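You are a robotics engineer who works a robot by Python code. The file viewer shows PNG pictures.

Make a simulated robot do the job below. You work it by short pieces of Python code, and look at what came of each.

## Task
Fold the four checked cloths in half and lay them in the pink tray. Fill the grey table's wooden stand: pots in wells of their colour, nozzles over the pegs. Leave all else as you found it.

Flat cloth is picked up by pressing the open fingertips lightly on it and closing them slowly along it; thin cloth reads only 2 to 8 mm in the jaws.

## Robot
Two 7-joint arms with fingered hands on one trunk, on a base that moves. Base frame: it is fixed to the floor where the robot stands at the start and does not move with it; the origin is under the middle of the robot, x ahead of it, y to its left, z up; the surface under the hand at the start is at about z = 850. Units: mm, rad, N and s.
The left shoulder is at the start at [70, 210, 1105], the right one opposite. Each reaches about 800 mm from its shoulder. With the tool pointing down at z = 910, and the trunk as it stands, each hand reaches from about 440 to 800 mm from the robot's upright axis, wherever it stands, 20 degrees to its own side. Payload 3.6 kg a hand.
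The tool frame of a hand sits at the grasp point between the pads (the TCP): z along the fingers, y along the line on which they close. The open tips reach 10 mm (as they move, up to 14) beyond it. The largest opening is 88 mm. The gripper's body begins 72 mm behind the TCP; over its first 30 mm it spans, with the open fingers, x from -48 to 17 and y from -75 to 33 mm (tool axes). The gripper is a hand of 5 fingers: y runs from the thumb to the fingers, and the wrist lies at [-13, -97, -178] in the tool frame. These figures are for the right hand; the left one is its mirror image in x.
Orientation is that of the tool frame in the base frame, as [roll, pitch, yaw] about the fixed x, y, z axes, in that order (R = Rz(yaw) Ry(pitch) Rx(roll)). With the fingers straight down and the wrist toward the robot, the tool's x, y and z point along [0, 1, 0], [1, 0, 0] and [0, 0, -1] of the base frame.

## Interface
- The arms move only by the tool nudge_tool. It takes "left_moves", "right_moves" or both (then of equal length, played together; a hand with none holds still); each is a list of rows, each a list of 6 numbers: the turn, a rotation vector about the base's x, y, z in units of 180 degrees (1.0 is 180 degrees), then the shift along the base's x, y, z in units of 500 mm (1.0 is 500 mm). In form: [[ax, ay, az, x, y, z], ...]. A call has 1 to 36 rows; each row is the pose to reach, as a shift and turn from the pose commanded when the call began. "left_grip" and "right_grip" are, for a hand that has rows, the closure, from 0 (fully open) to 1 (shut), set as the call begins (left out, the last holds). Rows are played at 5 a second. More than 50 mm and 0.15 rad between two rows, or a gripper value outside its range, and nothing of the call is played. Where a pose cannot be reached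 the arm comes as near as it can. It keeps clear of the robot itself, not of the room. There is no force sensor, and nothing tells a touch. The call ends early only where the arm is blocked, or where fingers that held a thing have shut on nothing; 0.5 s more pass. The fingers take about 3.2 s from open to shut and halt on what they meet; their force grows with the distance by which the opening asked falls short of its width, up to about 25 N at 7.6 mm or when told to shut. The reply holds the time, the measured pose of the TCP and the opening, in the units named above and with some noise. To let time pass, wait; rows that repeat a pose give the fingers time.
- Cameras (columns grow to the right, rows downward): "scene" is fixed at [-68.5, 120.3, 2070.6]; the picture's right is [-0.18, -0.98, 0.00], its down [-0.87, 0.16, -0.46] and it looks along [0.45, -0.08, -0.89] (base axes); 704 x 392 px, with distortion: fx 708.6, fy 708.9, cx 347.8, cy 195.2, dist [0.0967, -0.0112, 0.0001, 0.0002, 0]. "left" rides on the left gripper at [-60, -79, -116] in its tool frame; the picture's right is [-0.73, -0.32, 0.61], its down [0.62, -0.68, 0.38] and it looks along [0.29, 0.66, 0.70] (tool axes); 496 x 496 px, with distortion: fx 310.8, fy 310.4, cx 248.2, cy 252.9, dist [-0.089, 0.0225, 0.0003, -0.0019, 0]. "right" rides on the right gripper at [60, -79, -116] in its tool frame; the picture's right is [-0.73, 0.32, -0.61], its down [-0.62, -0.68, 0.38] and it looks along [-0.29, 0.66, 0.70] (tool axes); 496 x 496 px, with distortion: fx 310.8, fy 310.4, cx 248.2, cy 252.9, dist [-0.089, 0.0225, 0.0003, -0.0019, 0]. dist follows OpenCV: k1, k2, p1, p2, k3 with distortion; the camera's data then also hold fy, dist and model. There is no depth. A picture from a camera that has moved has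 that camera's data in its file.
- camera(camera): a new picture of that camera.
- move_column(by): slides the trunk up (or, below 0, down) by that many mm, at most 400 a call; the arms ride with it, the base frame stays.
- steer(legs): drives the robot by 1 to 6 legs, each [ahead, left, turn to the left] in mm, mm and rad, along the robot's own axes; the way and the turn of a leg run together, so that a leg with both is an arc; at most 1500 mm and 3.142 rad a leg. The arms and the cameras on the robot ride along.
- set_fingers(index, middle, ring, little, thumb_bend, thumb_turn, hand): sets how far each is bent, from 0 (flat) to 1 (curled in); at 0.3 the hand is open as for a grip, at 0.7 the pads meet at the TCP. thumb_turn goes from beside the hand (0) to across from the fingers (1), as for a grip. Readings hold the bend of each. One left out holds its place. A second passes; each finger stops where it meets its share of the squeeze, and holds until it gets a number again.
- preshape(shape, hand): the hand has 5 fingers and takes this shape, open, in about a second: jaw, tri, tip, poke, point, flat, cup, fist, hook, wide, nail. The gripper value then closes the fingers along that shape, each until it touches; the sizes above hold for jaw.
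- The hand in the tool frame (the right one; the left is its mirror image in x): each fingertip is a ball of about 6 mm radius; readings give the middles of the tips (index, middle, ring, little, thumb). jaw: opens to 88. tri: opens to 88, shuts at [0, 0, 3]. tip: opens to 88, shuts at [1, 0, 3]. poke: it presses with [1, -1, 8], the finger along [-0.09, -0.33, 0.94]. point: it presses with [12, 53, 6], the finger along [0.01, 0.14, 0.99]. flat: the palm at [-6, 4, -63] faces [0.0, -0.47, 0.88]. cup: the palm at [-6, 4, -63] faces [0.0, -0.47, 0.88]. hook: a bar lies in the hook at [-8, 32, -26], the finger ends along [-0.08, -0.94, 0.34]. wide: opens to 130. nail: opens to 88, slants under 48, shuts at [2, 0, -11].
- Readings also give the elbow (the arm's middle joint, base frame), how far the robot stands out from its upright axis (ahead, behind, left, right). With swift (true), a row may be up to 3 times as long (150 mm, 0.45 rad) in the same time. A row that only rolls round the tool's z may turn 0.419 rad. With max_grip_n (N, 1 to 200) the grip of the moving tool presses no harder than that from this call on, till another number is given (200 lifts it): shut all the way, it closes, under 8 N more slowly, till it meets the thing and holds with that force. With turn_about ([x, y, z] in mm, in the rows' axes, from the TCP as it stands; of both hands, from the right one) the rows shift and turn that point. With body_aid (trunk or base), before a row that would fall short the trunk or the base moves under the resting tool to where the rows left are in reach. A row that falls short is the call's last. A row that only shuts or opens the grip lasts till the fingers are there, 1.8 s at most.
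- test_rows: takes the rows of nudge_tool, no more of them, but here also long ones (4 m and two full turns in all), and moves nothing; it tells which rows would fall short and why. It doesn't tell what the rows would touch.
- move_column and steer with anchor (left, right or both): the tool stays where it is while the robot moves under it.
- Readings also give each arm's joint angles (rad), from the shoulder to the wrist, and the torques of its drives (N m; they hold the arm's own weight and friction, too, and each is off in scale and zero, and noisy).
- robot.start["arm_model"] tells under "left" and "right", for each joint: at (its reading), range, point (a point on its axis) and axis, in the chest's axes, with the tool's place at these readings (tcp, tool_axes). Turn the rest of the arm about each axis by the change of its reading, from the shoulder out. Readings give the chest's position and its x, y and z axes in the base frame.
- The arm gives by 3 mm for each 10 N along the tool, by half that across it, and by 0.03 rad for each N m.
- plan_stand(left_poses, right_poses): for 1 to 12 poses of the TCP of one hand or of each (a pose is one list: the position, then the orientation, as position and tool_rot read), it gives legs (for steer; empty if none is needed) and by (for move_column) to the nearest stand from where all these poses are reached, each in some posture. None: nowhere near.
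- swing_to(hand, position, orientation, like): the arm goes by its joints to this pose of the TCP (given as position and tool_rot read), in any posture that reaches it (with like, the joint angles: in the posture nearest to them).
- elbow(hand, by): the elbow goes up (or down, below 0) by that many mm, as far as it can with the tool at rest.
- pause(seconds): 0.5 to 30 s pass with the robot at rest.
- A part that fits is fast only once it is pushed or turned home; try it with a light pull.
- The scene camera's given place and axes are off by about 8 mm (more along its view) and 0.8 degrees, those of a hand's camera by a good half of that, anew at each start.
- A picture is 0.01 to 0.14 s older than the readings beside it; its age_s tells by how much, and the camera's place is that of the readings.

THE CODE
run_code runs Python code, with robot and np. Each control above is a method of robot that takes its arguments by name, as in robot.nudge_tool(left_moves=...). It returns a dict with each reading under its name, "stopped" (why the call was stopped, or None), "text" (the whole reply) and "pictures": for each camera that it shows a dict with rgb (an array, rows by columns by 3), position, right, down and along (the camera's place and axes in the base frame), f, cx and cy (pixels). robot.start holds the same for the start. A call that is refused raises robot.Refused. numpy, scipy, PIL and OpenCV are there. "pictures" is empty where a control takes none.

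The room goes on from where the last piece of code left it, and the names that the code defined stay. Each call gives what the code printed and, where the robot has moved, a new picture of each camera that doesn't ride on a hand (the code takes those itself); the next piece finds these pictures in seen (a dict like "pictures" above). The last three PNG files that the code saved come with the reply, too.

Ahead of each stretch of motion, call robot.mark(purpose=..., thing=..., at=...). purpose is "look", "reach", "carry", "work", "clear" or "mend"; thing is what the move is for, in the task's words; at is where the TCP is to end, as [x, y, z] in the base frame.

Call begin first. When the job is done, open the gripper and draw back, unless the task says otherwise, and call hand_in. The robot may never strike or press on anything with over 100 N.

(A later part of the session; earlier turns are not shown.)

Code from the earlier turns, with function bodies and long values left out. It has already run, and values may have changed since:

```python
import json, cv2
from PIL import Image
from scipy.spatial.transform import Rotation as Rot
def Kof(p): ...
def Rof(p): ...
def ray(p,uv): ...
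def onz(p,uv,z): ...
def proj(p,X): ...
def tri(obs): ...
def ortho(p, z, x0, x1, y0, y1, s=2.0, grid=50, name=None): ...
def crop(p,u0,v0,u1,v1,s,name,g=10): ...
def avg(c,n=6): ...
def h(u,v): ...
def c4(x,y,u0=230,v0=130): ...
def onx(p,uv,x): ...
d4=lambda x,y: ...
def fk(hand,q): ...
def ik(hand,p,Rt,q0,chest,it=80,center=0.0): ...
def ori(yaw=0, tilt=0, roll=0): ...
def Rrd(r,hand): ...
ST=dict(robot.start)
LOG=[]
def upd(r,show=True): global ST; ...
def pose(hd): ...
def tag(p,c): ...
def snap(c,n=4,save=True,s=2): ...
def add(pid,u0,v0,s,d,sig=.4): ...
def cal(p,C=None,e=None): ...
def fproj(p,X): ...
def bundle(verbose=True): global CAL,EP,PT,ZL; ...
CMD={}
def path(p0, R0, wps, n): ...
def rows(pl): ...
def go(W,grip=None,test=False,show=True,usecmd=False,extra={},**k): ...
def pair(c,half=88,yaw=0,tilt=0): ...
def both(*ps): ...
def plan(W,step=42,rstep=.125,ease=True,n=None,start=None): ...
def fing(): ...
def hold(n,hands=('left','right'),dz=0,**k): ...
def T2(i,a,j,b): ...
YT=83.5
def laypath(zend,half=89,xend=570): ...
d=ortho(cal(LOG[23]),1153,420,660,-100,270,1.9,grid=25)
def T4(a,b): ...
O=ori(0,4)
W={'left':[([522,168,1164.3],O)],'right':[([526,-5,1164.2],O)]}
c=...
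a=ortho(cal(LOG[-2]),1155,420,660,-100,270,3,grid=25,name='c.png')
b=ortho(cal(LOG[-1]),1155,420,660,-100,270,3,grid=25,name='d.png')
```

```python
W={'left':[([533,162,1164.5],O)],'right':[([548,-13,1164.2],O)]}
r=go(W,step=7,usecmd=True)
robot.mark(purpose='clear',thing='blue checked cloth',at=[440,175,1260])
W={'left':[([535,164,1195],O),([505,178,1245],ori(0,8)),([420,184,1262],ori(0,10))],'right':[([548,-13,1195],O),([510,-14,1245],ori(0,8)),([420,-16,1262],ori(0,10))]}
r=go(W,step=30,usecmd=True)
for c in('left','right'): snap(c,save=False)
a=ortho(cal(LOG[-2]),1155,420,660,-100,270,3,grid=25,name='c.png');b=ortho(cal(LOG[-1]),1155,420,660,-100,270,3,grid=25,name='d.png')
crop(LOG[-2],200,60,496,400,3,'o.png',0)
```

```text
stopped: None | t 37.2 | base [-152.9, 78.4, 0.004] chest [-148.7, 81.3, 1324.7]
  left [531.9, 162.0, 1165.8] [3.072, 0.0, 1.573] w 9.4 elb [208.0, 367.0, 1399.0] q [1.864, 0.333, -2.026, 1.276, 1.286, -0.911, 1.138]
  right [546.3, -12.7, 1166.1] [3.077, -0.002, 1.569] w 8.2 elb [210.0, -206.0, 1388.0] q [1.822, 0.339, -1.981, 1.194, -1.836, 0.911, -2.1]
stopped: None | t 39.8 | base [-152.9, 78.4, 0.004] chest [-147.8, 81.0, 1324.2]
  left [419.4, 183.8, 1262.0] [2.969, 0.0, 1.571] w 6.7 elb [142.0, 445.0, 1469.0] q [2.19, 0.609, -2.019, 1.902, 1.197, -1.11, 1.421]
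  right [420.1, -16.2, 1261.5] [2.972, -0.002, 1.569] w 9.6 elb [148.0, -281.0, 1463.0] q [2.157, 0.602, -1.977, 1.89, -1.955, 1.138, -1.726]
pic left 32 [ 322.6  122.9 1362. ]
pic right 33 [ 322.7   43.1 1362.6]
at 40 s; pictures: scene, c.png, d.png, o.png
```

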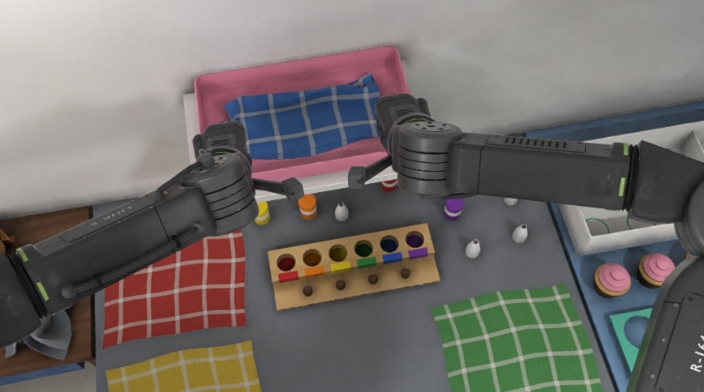

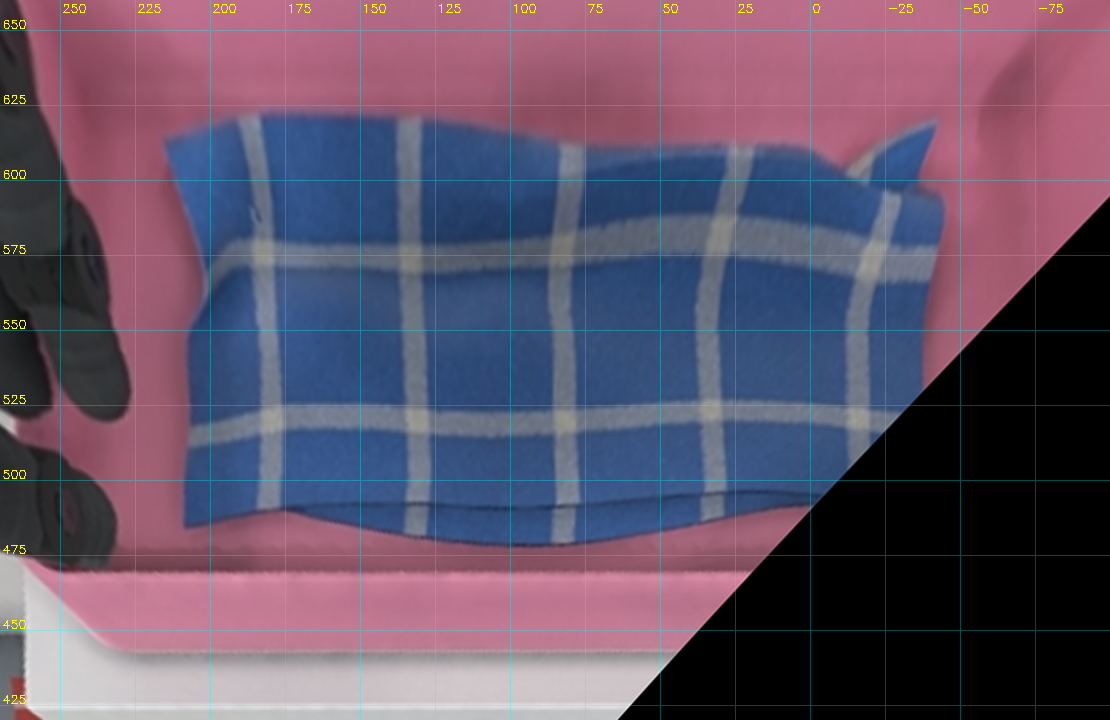

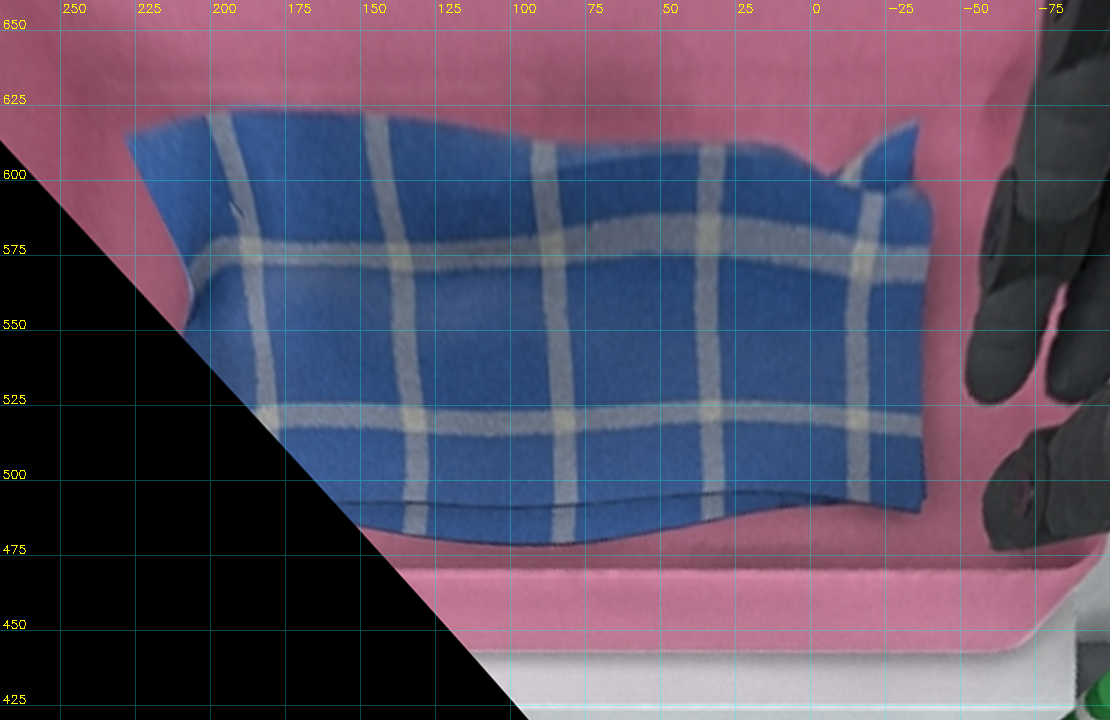

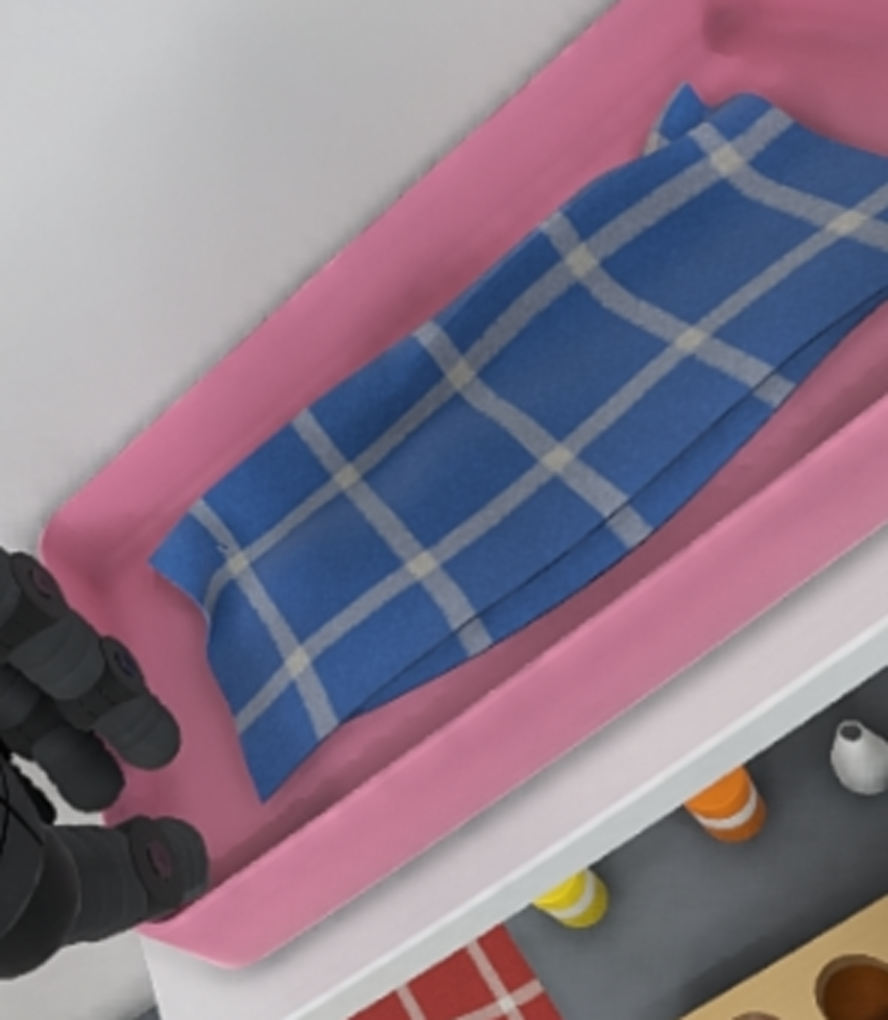

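```python
def T3(i,a,j,b,z=1155,box=(420,660,-100,270),s=3):
    # points picked in two ortho pictures
    f=lambda k,q:fproj(cal(LOG[k]),np.array([box[1]-q[1]/s,box[3]-q[0]/s,z]))[0]
    return tri([(cal(LOG[i]),f(i,a)),(cal(LOG[j]),f(j,b))])
for a,b in [((165,142),(126,137)),((250,116),(218,113)),((410,118),(376,115)),((572,145),(544,143)),((740,146),(711,145)),((937,121),(918,124)),((264,252),(251,250)),((411,256),(401,255)),((561,248),(553,246)),((718,236),(709,235)),((872,259),(863,258)),((270,415),(266,414)),((416,421),(414,420)),((564,421),(563,421)),((711,412),(711,412)),((857,419),(857,419))]:
    print(T3(32,a,33,b))
```

```text
(array([ 571.58,  201.02, 1185.25]), [0.2, 0.2])
(array([ 585.06,  178.15, 1180.8 ]), [0.1, 0.1])
(array([ 582.21,  131.19, 1182.39]), [0.1, 0.1])
(array([ 579.98,   83.44, 1178.22]), [0.0, 0.0])
(array([ 578.53,   33.95, 1178.96]), [0.0, 0.0])
(array([ 597.22,  -30.41, 1170.54]), [0.4, 0.4])
(array([ 562.83,  178.58, 1166.16]), [0.1, 0.1])
(array([ 564.18,  132.32, 1163.86]), [0.0, 0.0])
(array([ 568.89,   84.13, 1162.22]), [0.2, 0.2])
(array([ 571.45,   33.97, 1163.14]), [0.1, 0.1])
(array([ 563.99,  -15.35, 1163.22]), [0.1, 0.1])
(array([ 518.51,  178.97, 1158.5 ]), [0.1, 0.1])
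(array([ 518.17,  131.21, 1156.76]), [0.1, 0.1])
(array([ 518.79,   82.15, 1155.93]), [0.0, 0.0])
(array([ 522.67,   33.  , 1155.  ]), [0.0, 0.0])
(array([ 520.33,  -15.67, 1155.  ]), [0.0, 0.0])
at 40 s; pictures: none, as the robot has not moved
```

```python
def chk(base,dz,seq,head=0,q0=None):
    Rb=Rot.from_euler('z',head,degrees=True).as_matrix();b=np.array([base[0],base[1],0.])
    for hd,w in seq.items():
        q=(q0 or {}).get(hd) or ST[hd+'_joint angles']
        for p,R in w:
            q,e,er,pts=ik(hd,Rb.T@(np.array(p)-b),Rb.T@R,q,np.array([4,0,1104+dz]),it=50,center=.15)
            print(' ',hd,np.round(p),'err',round(e,1),round(er,2),q,'elb',(Rb@pts[3]+b).round(),'wr',(Rb@pts[5]+b).round())
seq=both(pair([360,200,1200],88,0,10),pair([400,350,980],88,0,0),pair([465,359,860],88,-2),pair([380,340,1000],88),pair([350,200,1150],88,0,8),pair([415,YT,1275],89,0,14),pair([590,YT,1172],89,0,10))
for base,dz in [((-110,150),150),((-90,130),150)]:
    print(base,dz);chk(base,dz,seq)
Image.fromarray(np.hstack([cv2.resize((255*(LOG[i]['rgb']/255.)**.7).astype('u1')[300:,:250],None,fx=3,fy=3) for i in(4,14)])).save('o.png')
```

```text
(-110, 150) 150
  left [ 360.  288. 1200.] err 0.0 0.0 [ 2.11  0.89 -1.76  2.3   1.16 -1.39  1.47] elb [ 149.  581. 1360.] wr [ 234.  301. 1358.]
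  left [400. 438. 980.] err 0.0 0.0 [ 1.16  1.22 -1.42  2.03  0.81 -1.02  1.  ] elb [  85.  639. 1206.] wr [ 303.  451. 1158.]
  left [468. 447. 860.] err 0.0 0.0 [ 0.83  0.92 -1.2   1.51  0.71 -0.79  0.76] elb [ 121.  589. 1123.] wr [ 372.  463. 1038.]
  left [ 380.  428. 1000.] err 0.0 0.0 [ 0.98  1.24 -1.16  2.13  0.81 -1.14  0.98] elb [  72.  642. 1194.] wr [ 283.  441. 1178.]
  left [ 350.  288. 1150.] err 0.1 0.0 [ 1.99  0.9  -1.79  2.36  1.04 -1.39  1.54] elb [ 158.  584. 1334.] wr [ 229.  301. 1313.]
  left [ 415.  172. 1275.] err 0.0 0.0 [ 2.26  0.43 -1.8   1.88  1.3  -1.34  1.5 ] elb [ 189.  464. 1435.] wr [ 278.  185. 1424.]
  left [ 590.  172. 1172.] err 0.0 0.0 [ 1.72  0.21 -1.57  1.12  1.01 -1.18  1.02] elb [ 264.  397. 1301.] wr [ 464.  185. 1330.]
  right [ 360.  112. 1200.] err 0.0 0.0 [ 2.32  0.47 -1.97  2.17 -1.87  1.26 -1.39] elb [ 177. -175. 1442.] wr [ 234.   99. 1358.]
  right [400. 262. 980.] err 0.0 0.0 [ 1.75 -0.09 -2.08  1.54 -2.07  1.14 -1.28] elb [ 262.   -6. 1294.] wr [ 303.  249. 1158.]
  right [462. 271. 860.] err 0.0 0.0 [ 1.32 -0.21 -2.02  0.94 -2.28  1.01 -1.53] elb [ 244.   29. 1168.] wr [ 365.  262. 1038.]
  right [ 380.  252. 1000.] err 0.0 0.0 [ 1.83 -0.06 -2.09  1.66 -2.03  1.16 -1.21] elb [ 259.  -15. 1321.] wr [ 283.  239. 1178.]
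  right [ 350.  112. 1150.] err 0.0 0.0 [ 2.25  0.45 -2.03  2.23 -1.97  1.24 -1.27] elb [ 194. -169. 1425.] wr [ 229.   99. 1313.]
  right [ 415.   -6. 1275.] err 0.0 0.0 [ 2.25  0.86 -1.79  2.05 -1.88  1.3  -1.9 ] elb [ 139. -273. 1389.] wr [ 278.  -18. 1424.]
  right [ 590.   -6. 1172.] err 0.0 0.0 [ 1.87  0.54 -1.83  1.31 -1.93  0.98 -2.2 ] elb [ 229. -193. 1330.] wr [ 464.  -18. 1330.]
(-90, 130) 150
  left [ 360.  288. 1200.] err 0.7 0.0 [ 2.15  0.98 -1.78  2.38  1.18 -1.39  1.45] elb [ 147.  580. 1355.] wr [ 234.  301. 1358.]
  left [400. 438. 980.] err 0.0 0.0 [ 1.12  1.31 -1.4   2.08  0.81 -0.98  0.98] elb [  79.  630. 1213.] wr [ 303.  451. 1158.]
  left [468. 447. 860.] err 0.0 0.0 [ 0.78  1.   -1.18  1.58  0.72 -0.76  0.76] elb [ 122.  585. 1129.] wr [ 372.  463. 1038.]
  left [ 380.  428. 1000.] err 0.0 0.0 [ 0.87  1.34 -1.07  2.19  0.82 -1.09  0.96] elb [  64.  633. 1203.] wr [ 283.  441. 1178.]
  left [ 350.  288. 1150.] err 1.0 0.01 [ 2.01  1.   -1.8   2.45  1.05 -1.39  1.52] elb [ 156.  583. 1330.] wr [ 229.  301. 1313.]
  left [ 415.  172. 1275.] err 0.0 0.0 [ 2.29  0.51 -1.8   1.99  1.31 -1.35  1.52] elb [ 196.  466. 1436.] wr [ 278.  185. 1424.]
  left [ 590.  172. 1172.] err 0.0 0.0 [ 1.75  0.32 -1.62  1.29  1.03 -1.19  1.1 ] elb [ 277.  409. 1308.] wr [ 464.  185. 1330.]
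  right [ 360.  112. 1200.] err 0.0 0.0 [ 2.37  0.39 -1.97  2.19 -1.83  1.25 -1.3 ] elb [ 193. -173. 1458.] wr [ 234.   99. 1358.]
  right [400. 262. 980.] err 0.0 0.0 [ 1.76 -0.16 -2.09  1.54 -2.04  1.16 -1.23] elb [ 277.   -6. 1299.] wr [ 303.  249. 1158.]
  right [462. 271. 860.] err 0.0 0.0 [ 1.32 -0.25 -2.04  0.96 -2.29  1.04 -1.47] elb [ 259.   22. 1169.] wr [ 365.  262. 1038.]
  right [ 380.  252. 1000.] err 0.0 0.0 [ 1.86 -0.14 -2.09  1.66 -2.    1.17 -1.16] elb [ 274.  -13. 1326.] wr [ 283.  239. 1178.]
  right [ 350.  112. 1150.] err 0.0 0.0 [ 2.3   0.36 -2.03  2.25 -1.93  1.24 -1.18] elb [ 211. -162. 1442.] wr [ 229.   99. 1313.]
  right [ 415.   -6. 1275.] err 0.0 0.0 [ 2.3   0.82 -1.82  2.1  -1.86  1.32 -1.8 ] elb [ 158. -284. 1403.] wr [ 278.  -18. 1424.]
  right [ 590.   -6. 1172.] err 0.0 0.0 [ 1.9   0.54 -1.85  1.42 -1.96  1.01 -2.09] elb [ 246. -214. 1338.] wr [ 464.  -18. 1330.]
at 40 s; pictures: o.png
```

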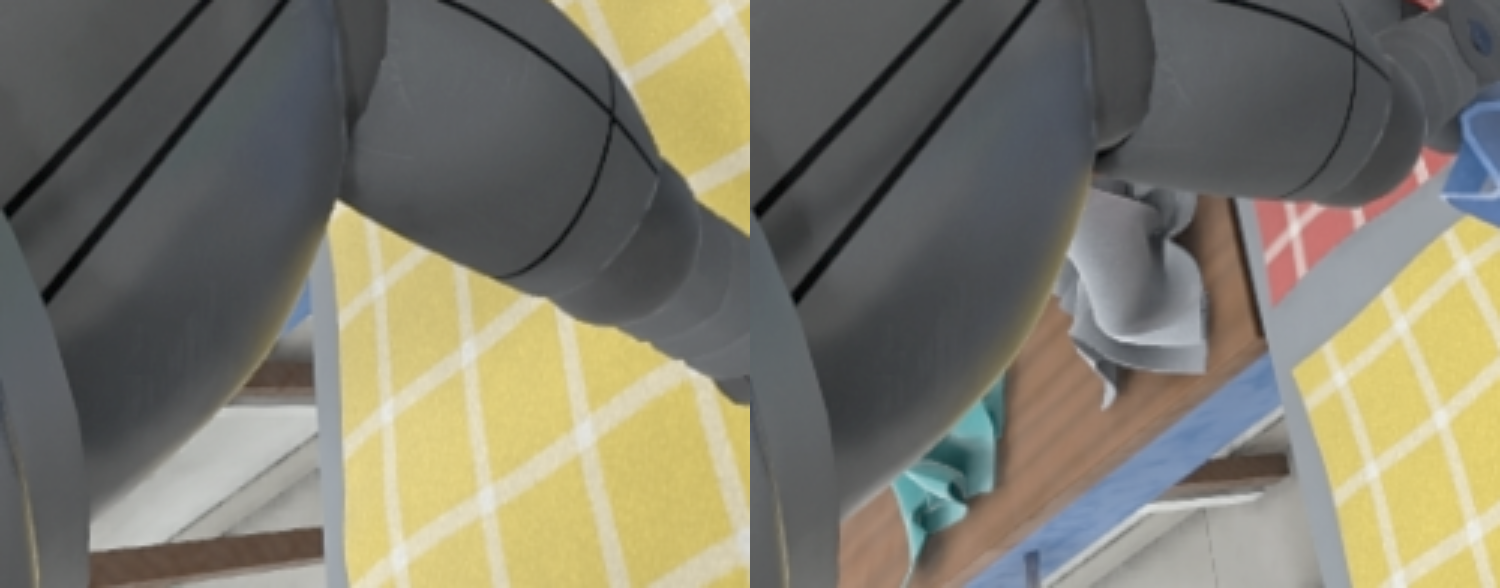

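```python
def steer_to(x,y,hd=0,**k):
    bx,by,th=ST['robot x, y, heading']
    ax=np.array(ST['chest axes'])[0];th=(th+np.arctan2(ax[1],ax[0]))/2
    d=np.array([x-bx,y-by]);c,s=np.cos(th),np.sin(th)
    dt=np.radians(hd)-th
    return upd(robot.steer(legs=[[float(c*d[0]+s*d[1]),float(-s*d[0]+c*d[1]),float(dt if abs(dt)>.02 else 0)]],**k))
robot.mark(purpose='reach',thing='red checked cloth',at=[469,447,860])
r=steer_to(-110,150)
W=both(pair([385,215,1240],98,0,10),pair([358,290,1140],94,0,6),pair([395,350,1005],90,-2,1.3))
go(W,test=True)
```

```text
stopped: None | t 41.7 | base [-106.8, 148.1, -0.004] chest [-106.6, 148.1, 1324.3]
  left [460.5, 250.7, 1263.4] [2.967, -0.002, 1.571] w 6.7 elb [185.0, 514.0, 1469.0] q [2.192, 0.609, -2.018, 1.902, 1.199, -1.11, 1.419]
  right [461.0, 50.7, 1262.4] [2.971, -0.003, 1.57] w 9.6 elb [190.0, -212.0, 1463.0] q [2.157, 0.604, -1.977, 1.892, -1.953, 1.138, -1.728]
11 rows: every row is in reach
left fingertips at the last pose, as now bent (base frame): [[410.0, 436.0, 1000.0], [410.0, 450.0, 1001.0], [412.0, 464.0, 1004.0], [414.0, 477.0, 1014.0], [388.0, 442.0, 1001.0]]
right fingertips at the last pose, as now bent (base frame): [[404.0, 267.0, 1002.0], [404.0, 253.0, 1002.0], [404.0, 239.0, 1005.0], [405.0, 226.0, 1015.0], [383.0, 262.0, 1002.0]]
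at 42 s; pictures: scene
```

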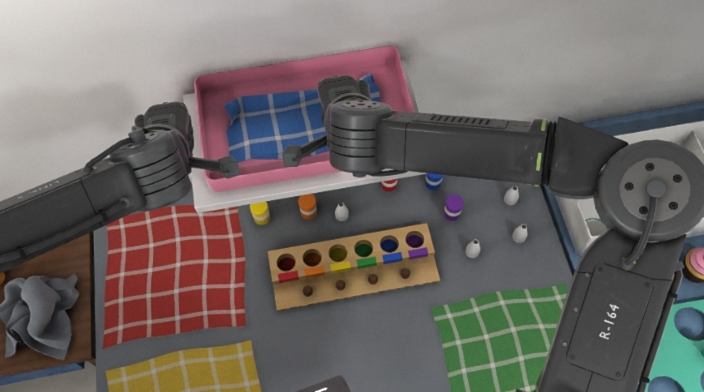

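```python
W=both(pair([380,215,1240],98,0,10),pair([355,290,1140],94,0,6),pair([385,350,1005],90,-2,1.3))
r=go(W,grip={'left':.61,'right':.61})
if not r['stopped']:
    r=upd(robot.move_column(by=-70))
    for c in('left','right'): snap(c,save=False)
    ortho(cal(LOG[-2]),850.3,320,620,200,520,3,grid=25,name='c.png');ortho(cal(LOG[-1]),850.3,320,620,200,520,3,grid=25,name='d.png')
    ortho(cal(LOG[3]),850.3,320,620,200,520,3,grid=25,name='o.png')
    go(both(pair([450,358,905],88,-2,1.3),pair([466,359,857],88,-2,1.3)),test=True)
```

```text
stopped: None | t 45.1 | base [-106.8, 148.2, -0.004] chest [-105.2, 152.3, 1323.8]
  left [390.1, 441.1, 1004.7] [3.119, 0.0, 1.539] w 30.5 elb [100.0, 635.0, 1318.0] q [1.646, 1.185, -2.147, 2.021, 0.625, -0.77, 1.304]
  right [384.4, 262.2, 1004.8] [3.117, 0.004, 1.541] w 33.8 elb [265.0, -16.0, 1298.0] q [1.525, -0.056, -1.981, 1.552, -2.311, 1.309, -1.248]
stopped: None | t 46.6 | base [-106.8, 148.2, -0.004] chest [-105.6, 152.2, 1252.1]
  left [390.0, 441.2, 935.0] [3.119, 0.002, 1.541] w 30.5 elb [99.0, 636.0, 1247.0] q [1.646, 1.187, -2.142, 2.025, 0.63, -0.773, 1.297]
  right [383.8, 261.4, 935.4] [3.115, 0.004, 1.541] w 33.8 elb [265.0, -17.0, 1229.0] q [1.532, -0.054, -1.981, 1.559, -2.307, 1.309, -1.244]
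pic left 34 [ 307.5  383.1 1048.6]
pic right 35 [ 303.8  323.5 1049.1]
5 rows: every row is in reach
left fingertips at the last pose, as now bent (base frame): [[492.0, 441.0, 853.0], [492.0, 455.0, 854.0], [494.0, 469.0, 857.0], [495.0, 482.0, 867.0], [445.0, 448.0, 853.0]]
right fingertips at the last pose, as now bent (base frame): [[486.0, 276.0, 854.0], [486.0, 262.0, 854.0], [485.0, 248.0, 857.0], [486.0, 235.0, 867.0], [440.0, 272.0, 854.0]]
at 47 s; pictures: scene, c.png, d.png, o.png
```

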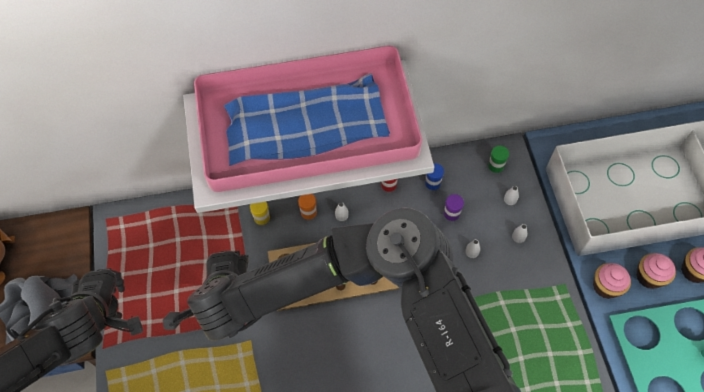

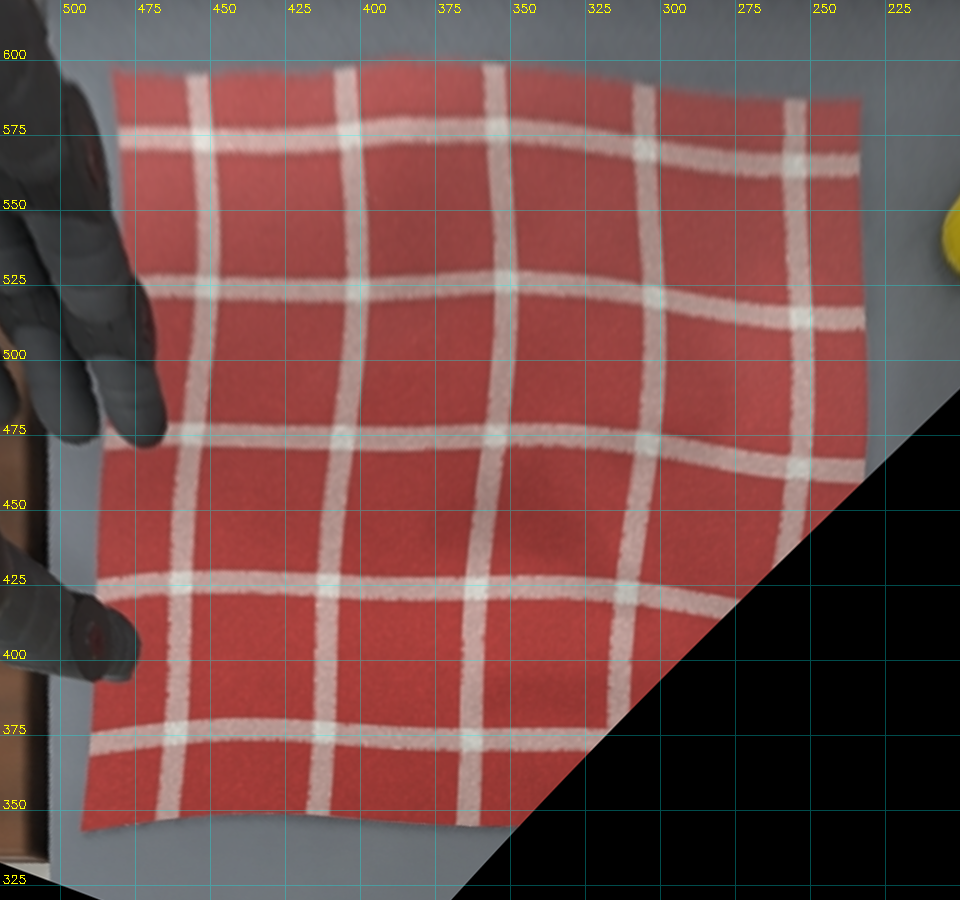

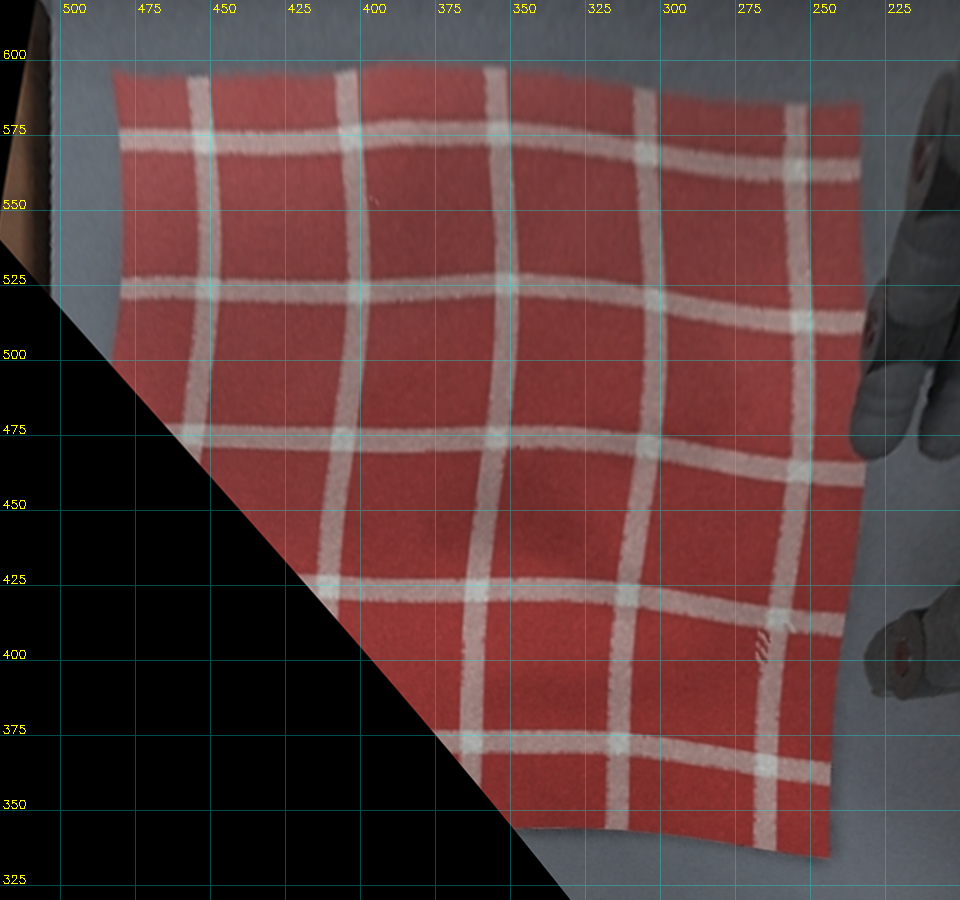

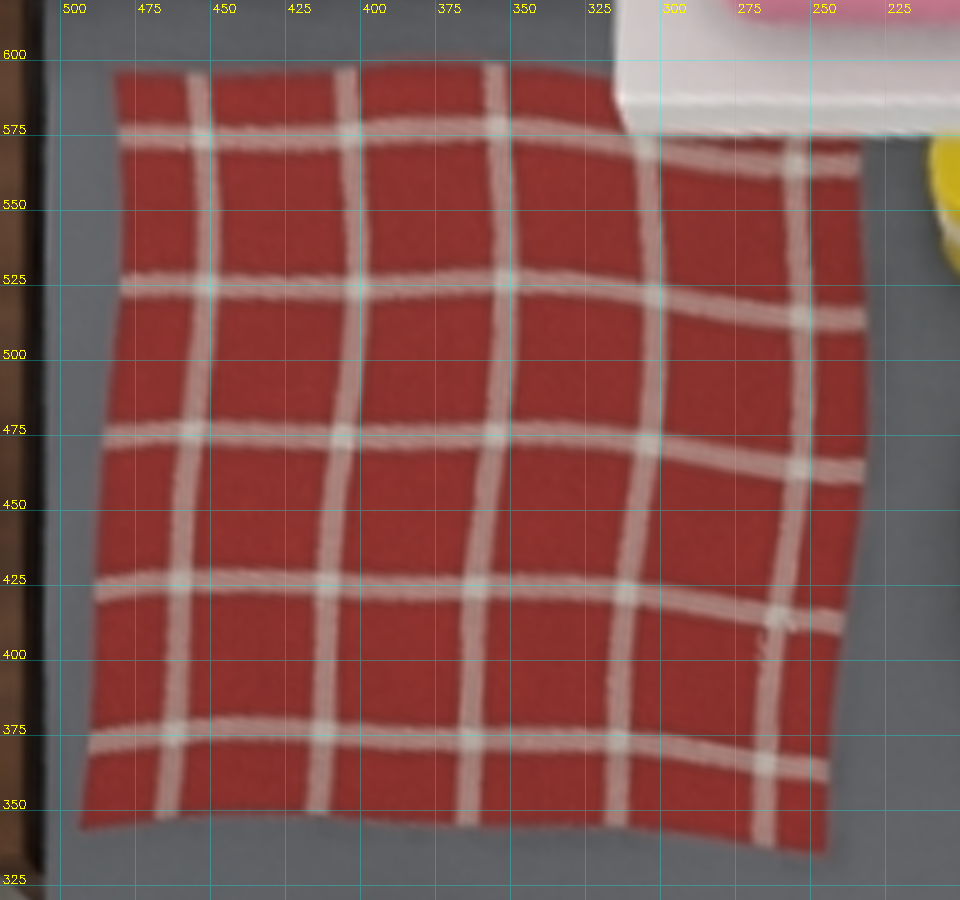

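```python
robot.mark(purpose='reach',thing='red checked cloth',at=[471,449,857])
r=go(both(pair([452,358,900],90,-2.7,1.3),pair([466.3,359,872],90,-2.7,1.3),pair([466.3,359,856.8],90,-2.7,1.3)),step=20)
fing()
for c in('left','right'): snap(c)
```

```text
stopped: None | t 48.9 | base [-106.8, 148.2, -0.004] chest [-108.3, 150.9, 1254.4]
  left [470.4, 448.3, 860.7] [3.122, 0.0, 1.52] w 33.6 elb [170.0, 584.0, 1214.0] q [1.452, 0.894, -2.124, 1.511, 0.689, -0.497, 1.267]
  right [462.1, 269.3, 860.0] [3.122, -0.002, 1.52] w 33.8 elb [232.9, 15.0, 1131.0] q [1.162, -0.154, -1.737, 0.962, -2.559, 1.129, -1.632]
left tips [[-5.1, 23.3, 4.2], [8.6, 23.6, 2.4], [23.6, 24.1, 0.0], [36.3, 24.7, -10.6], [1.2, -23.0, 1.3]] bend [0.54, 0.55, 0.54, 0.54, 0.54, 1.0] tq [6.87, 0.77, 2.13, 0.01, 0.02, 0.03, -0.15]
    world z [856.96 858.76 861.17 871.78 858.95]
right tips [[5.0, 22.9, 3.1], [-9.3, 22.7, 3.1], [-23.1, 22.9, 0.3], [-36.3, 25.5, -9.6], [-0.4, -22.1, 2.3]] bend [0.55, 0.55, 0.55, 0.55, 0.55, 1.0] tq [10.32, -1.62, 2.28, 0.3, 0.21, 0.09, 0.02]
    world z [857.36 857.33 860.1  870.03 857.27]
pic left 36 [387.4 391.7 974.5]
pic right 37 [384.3 332.3 974.7]
at 49 s; pictures: scene, left.png, right.png
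```

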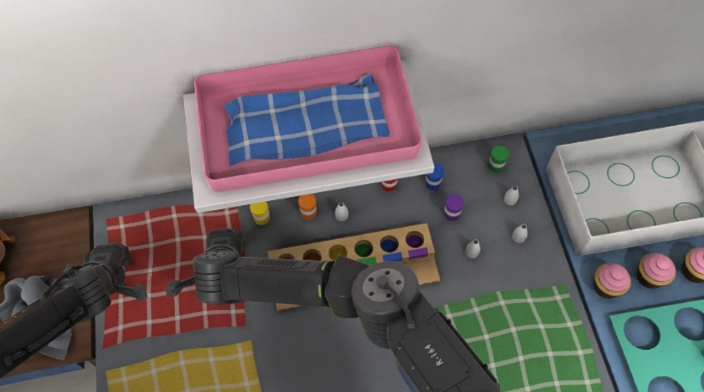

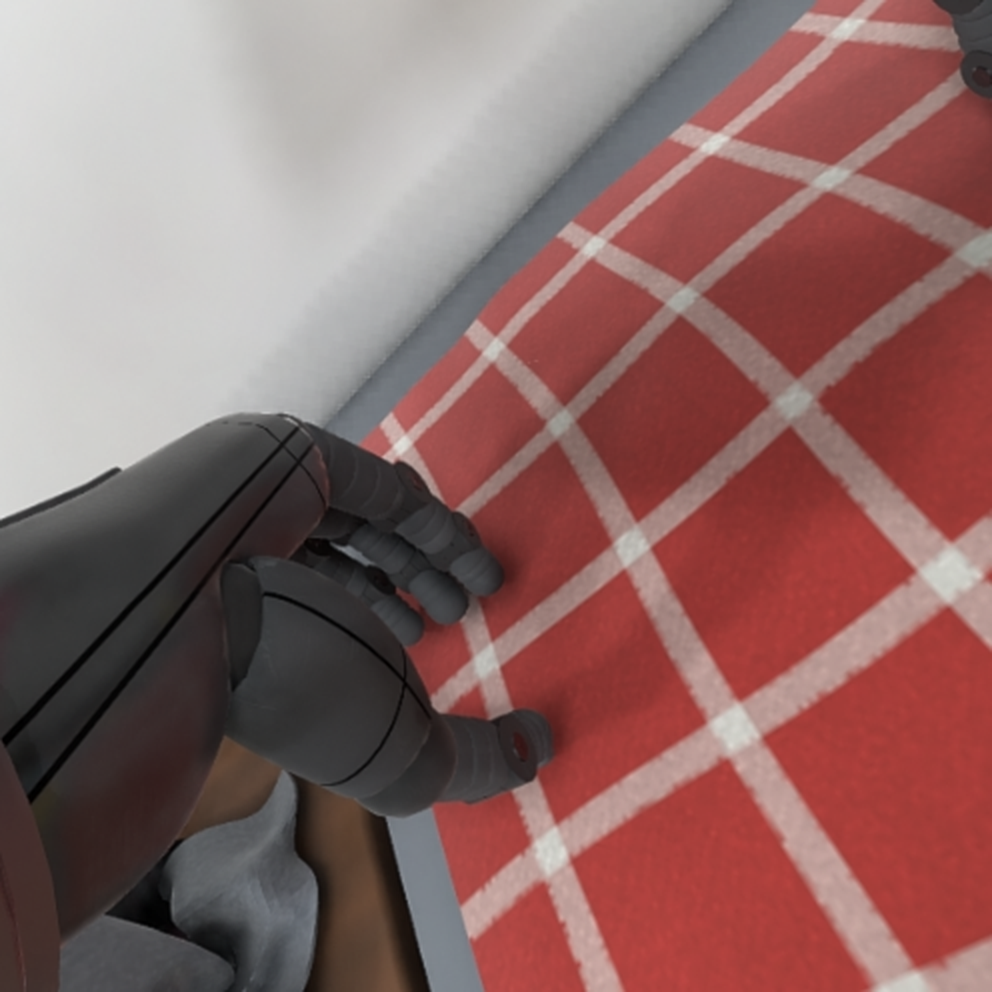

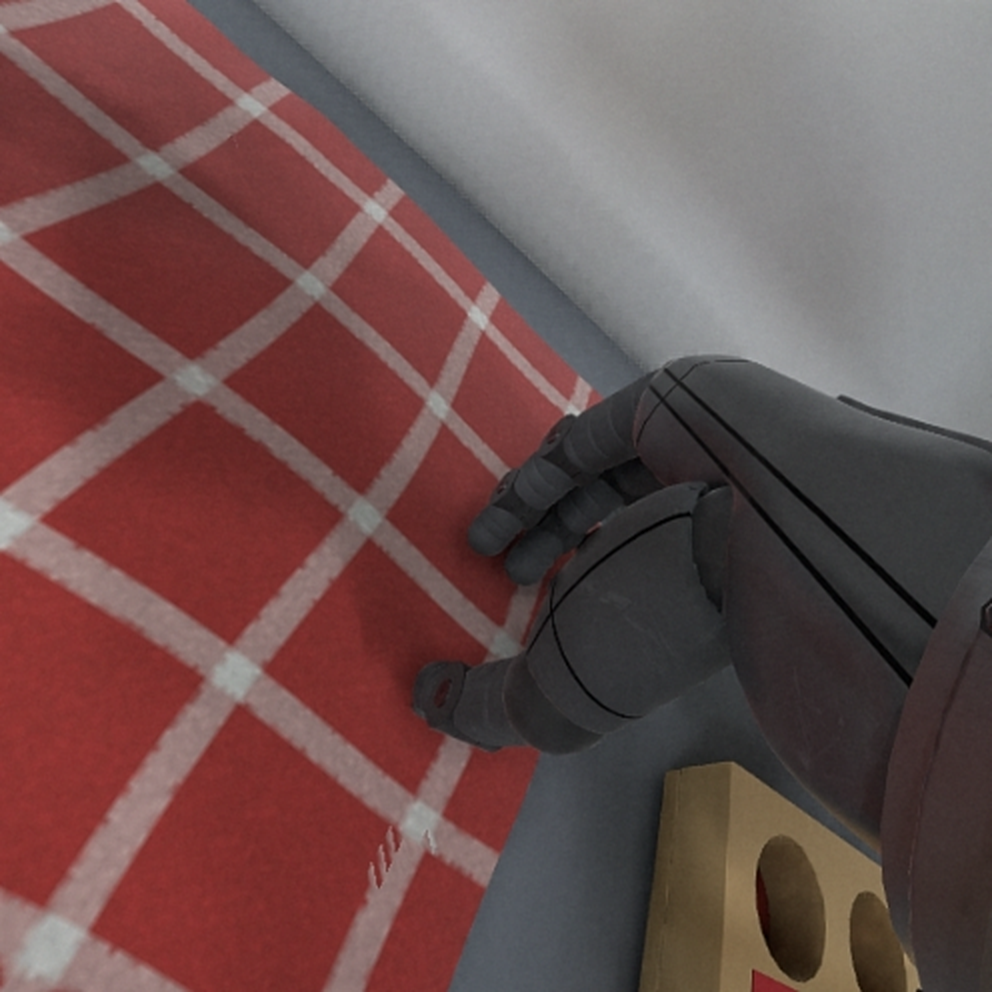

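```python
robot.mark(purpose='work',thing='red checked cloth',at=[471,449,860])
r=hold(7,dz=0,left_grip=1,right_grip=1)
fing()
for c in('left','right'): snap(c)
a=ortho(cal(LOG[-2]),850.3,320,620,200,520,2.2,grid=25);b=ortho(cal(LOG[-1]),850.3,320,620,200,520,2.2,grid=25)
Image.fromarray(np.hstack([a,b])).save('o.png')
```

```text
stopped: stopped in row 1 (left hand): the held thing left the tool; the commanded pose is now the measured one | t 51.6 | base [-106.8, 148.2, -0.004] chest [-106.1, 151.9, 1254.1]
  left [473.0, 448.1, 860.3] [3.112, -0.004, 1.518] w 0.0 elb [169.0, 584.0, 1213.0] q [1.443, 0.897, -2.11, 1.518, 0.66, -0.504, 1.283]
  right [462.9, 270.6, 859.9] [3.124, -0.002, 1.519] w 0.0 elb [234.0, 15.0, 1132.0] q [1.164, -0.154, -1.737, 0.967, -2.559, 1.134, -1.628]
left tips [[-5.4, 1.0, 2.7], [9.5, 7.3, 3.5], [23.6, -1.4, -0.1], [36.1, 1.3, -10.0], [3.4, 1.8, 1.5]] bend [0.71, 0.69, 0.72, 0.72, 0.7, 1.0] tq [9.71, 1.74, 4.16, 0.51, -0.04, 0.1, -0.06]
    world z [857.61 857.06 860.45 870.48 858.87]
right tips [[5.1, 1.1, 4.1], [-9.2, 1.7, 0.8], [-22.4, -1.4, 0.1], [-36.1, 0.3, -10.6], [-0.9, -8.7, 0.8]] bend [0.71, 0.72, 0.72, 0.72, 0.65, 1.0] tq [14.42, -1.24, 3.44, 0.3, -0.28, 0.06, 0.07]
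    world z [855.83 859.11 859.73 870.43 858.95]
pic left 38 [388.3 390.3 972.8]
pic right 39 [385.1 333.3 974.8]
at 52 s; pictures: scene, left.png, right.png, o.png
```

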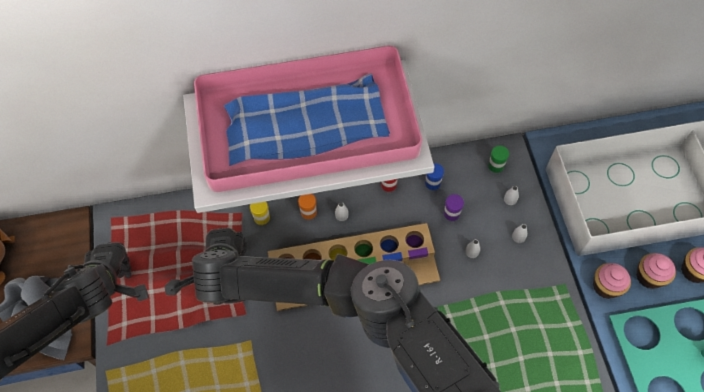

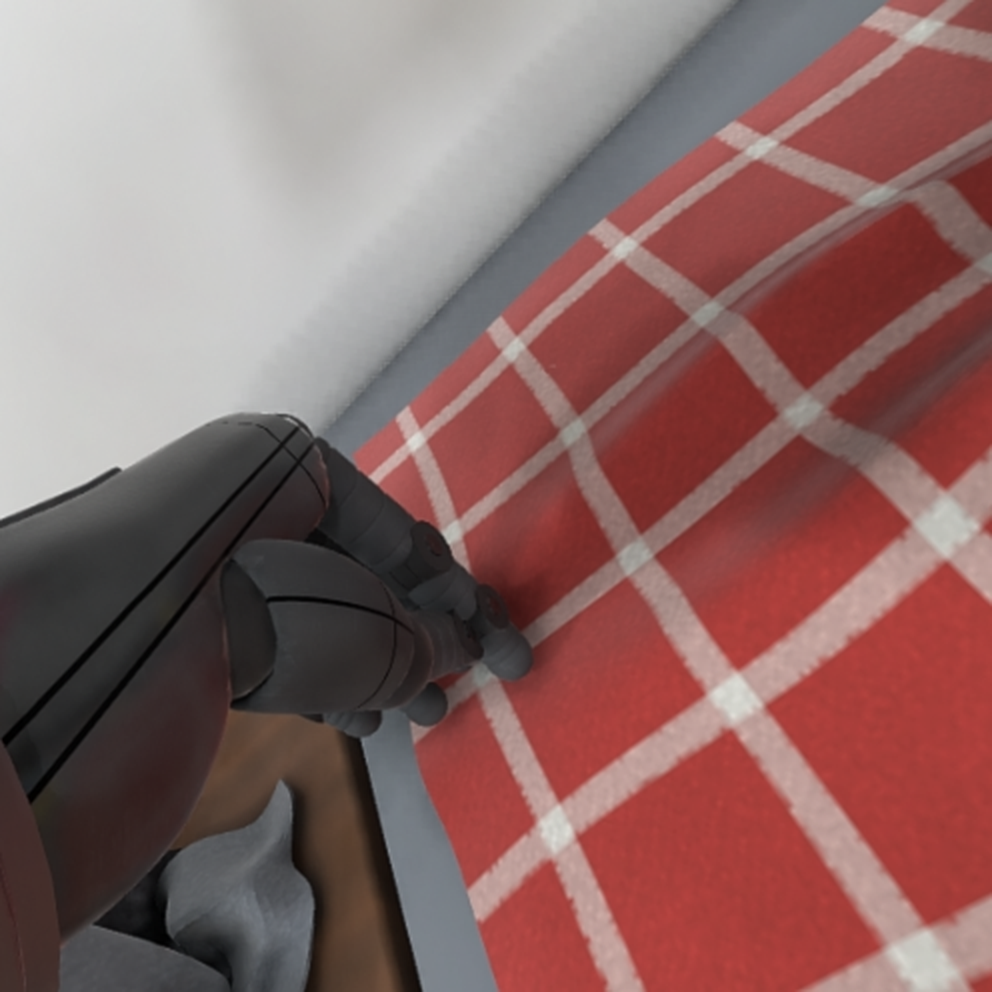

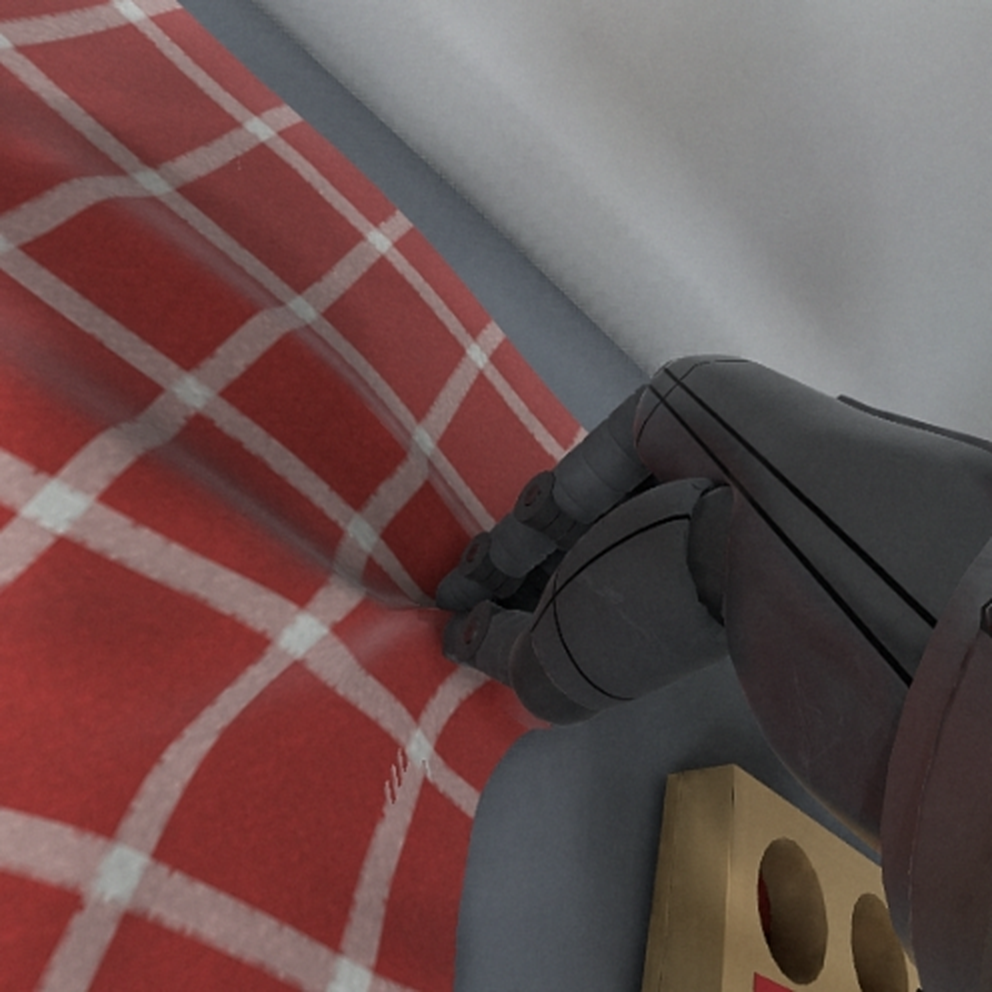

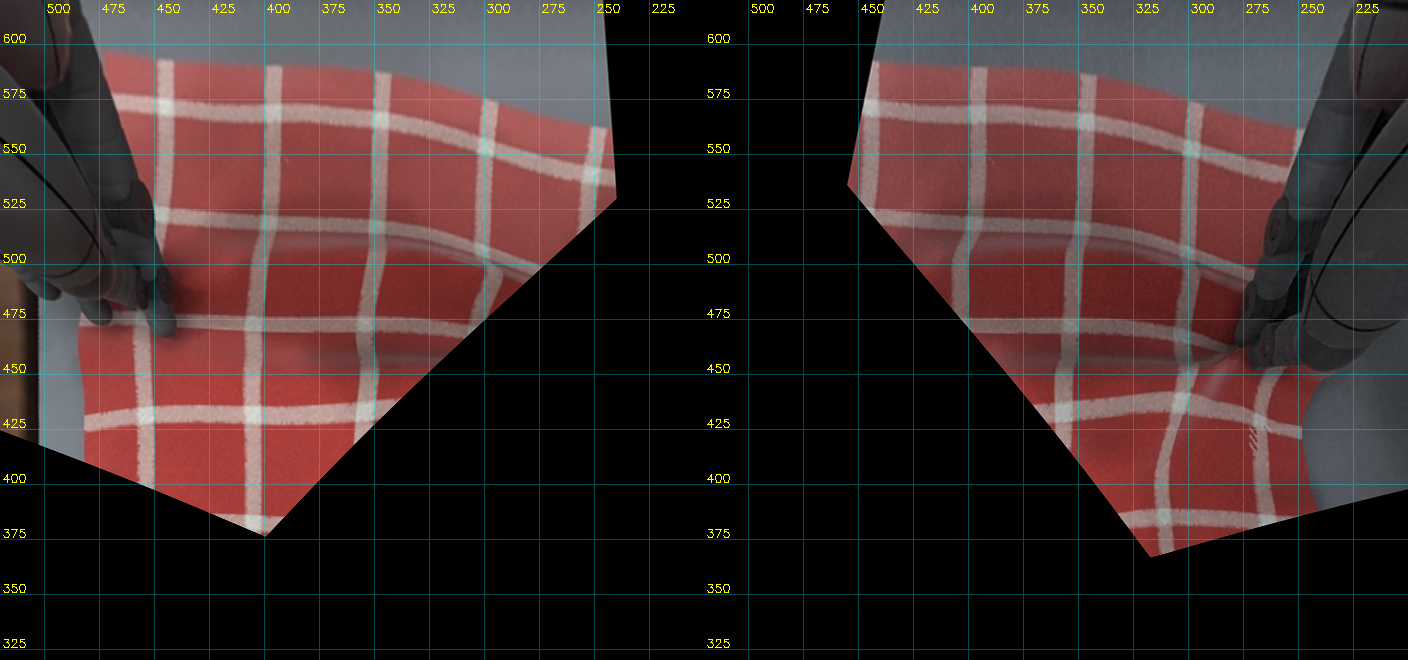

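```python
robot.mark(purpose='mend',thing='red checked cloth',at=[471,445,857])
O=ori(-2.7,1.3)
pl=plan({'left':[([472,447,870],O)]},n=6)
a=rows(pl);a['left_grip']=.45
r=upd(robot.nudge_tool(**a));CMD['left']=(np.array([472,447,870.]),O)
r=go({'left':[([471.5,446,856.8],O)]},step=7,usecmd=True)
fing()
snap('left')
```

```text
stopped: None | t 53.3 | base [-106.8, 148.2, -0.004] chest [-105.7, 152.1, 1254.2]
  left [470.7, 447.3, 868.0] [3.124, -0.002, 1.527] w 48.0 elb [167.0, 587.0, 1218.0] q [1.47, 0.908, -2.117, 1.546, 0.696, -0.529, 1.264]
  right [463.1, 270.6, 859.9] [3.124, -0.002, 1.519] w 0.0 elb [234.0, 15.0, 1132.0] q [1.164, -0.152, -1.737, 0.97, -2.559, 1.136, -1.627]
stopped: None | t 54.4 | base [-106.8, 148.2, -0.004] chest [-107.0, 151.5, 1254.4]
  left [470.6, 445.8, 860.4] [3.126, 0.0, 1.529] w 48.2 elb [170.0, 584.0, 1213.0] q [1.443, 0.892, -2.108, 1.52, 0.686, -0.518, 1.272]
  right [462.6, 270.3, 860.0] [3.122, -0.002, 1.518] w 0.0 elb [233.0, 15.0, 1132.0] q [1.164, -0.154, -1.737, 0.963, -2.559, 1.133, -1.628]
left tips [[-4.7, 29.5, 3.6], [10.0, 30.5, 2.9], [23.2, 31.1, 0.2], [36.5, 32.8, -9.6], [0.8, -31.7, 1.9]] bend [0.48, 0.48, 0.48, 0.48, 0.49, 1.0] tq [6.75, 0.49, 1.77, 0.5, 0.12, 0.04, -0.27]
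    world z [857.26 857.98 860.68 870.51 858.01]
right tips [[5.1, 1.1, 4.1], [-10.9, 0.9, 1.3], [-22.4, -1.4, 0.1], [-36.1, 0.3, -10.6], [-0.9, -7.2, 1.3]] bend [0.71, 0.72, 0.72, 0.72, 0.65, 1.0] tq [13.47, -2.07, 3.35, 0.34, -0.05, 0.07, -0.04]
    world z [855.93 858.7  859.83 870.53 858.56]
pic left 40 [388.4 388.5 974.6]
at 54 s; pictures: scene, left.png
```

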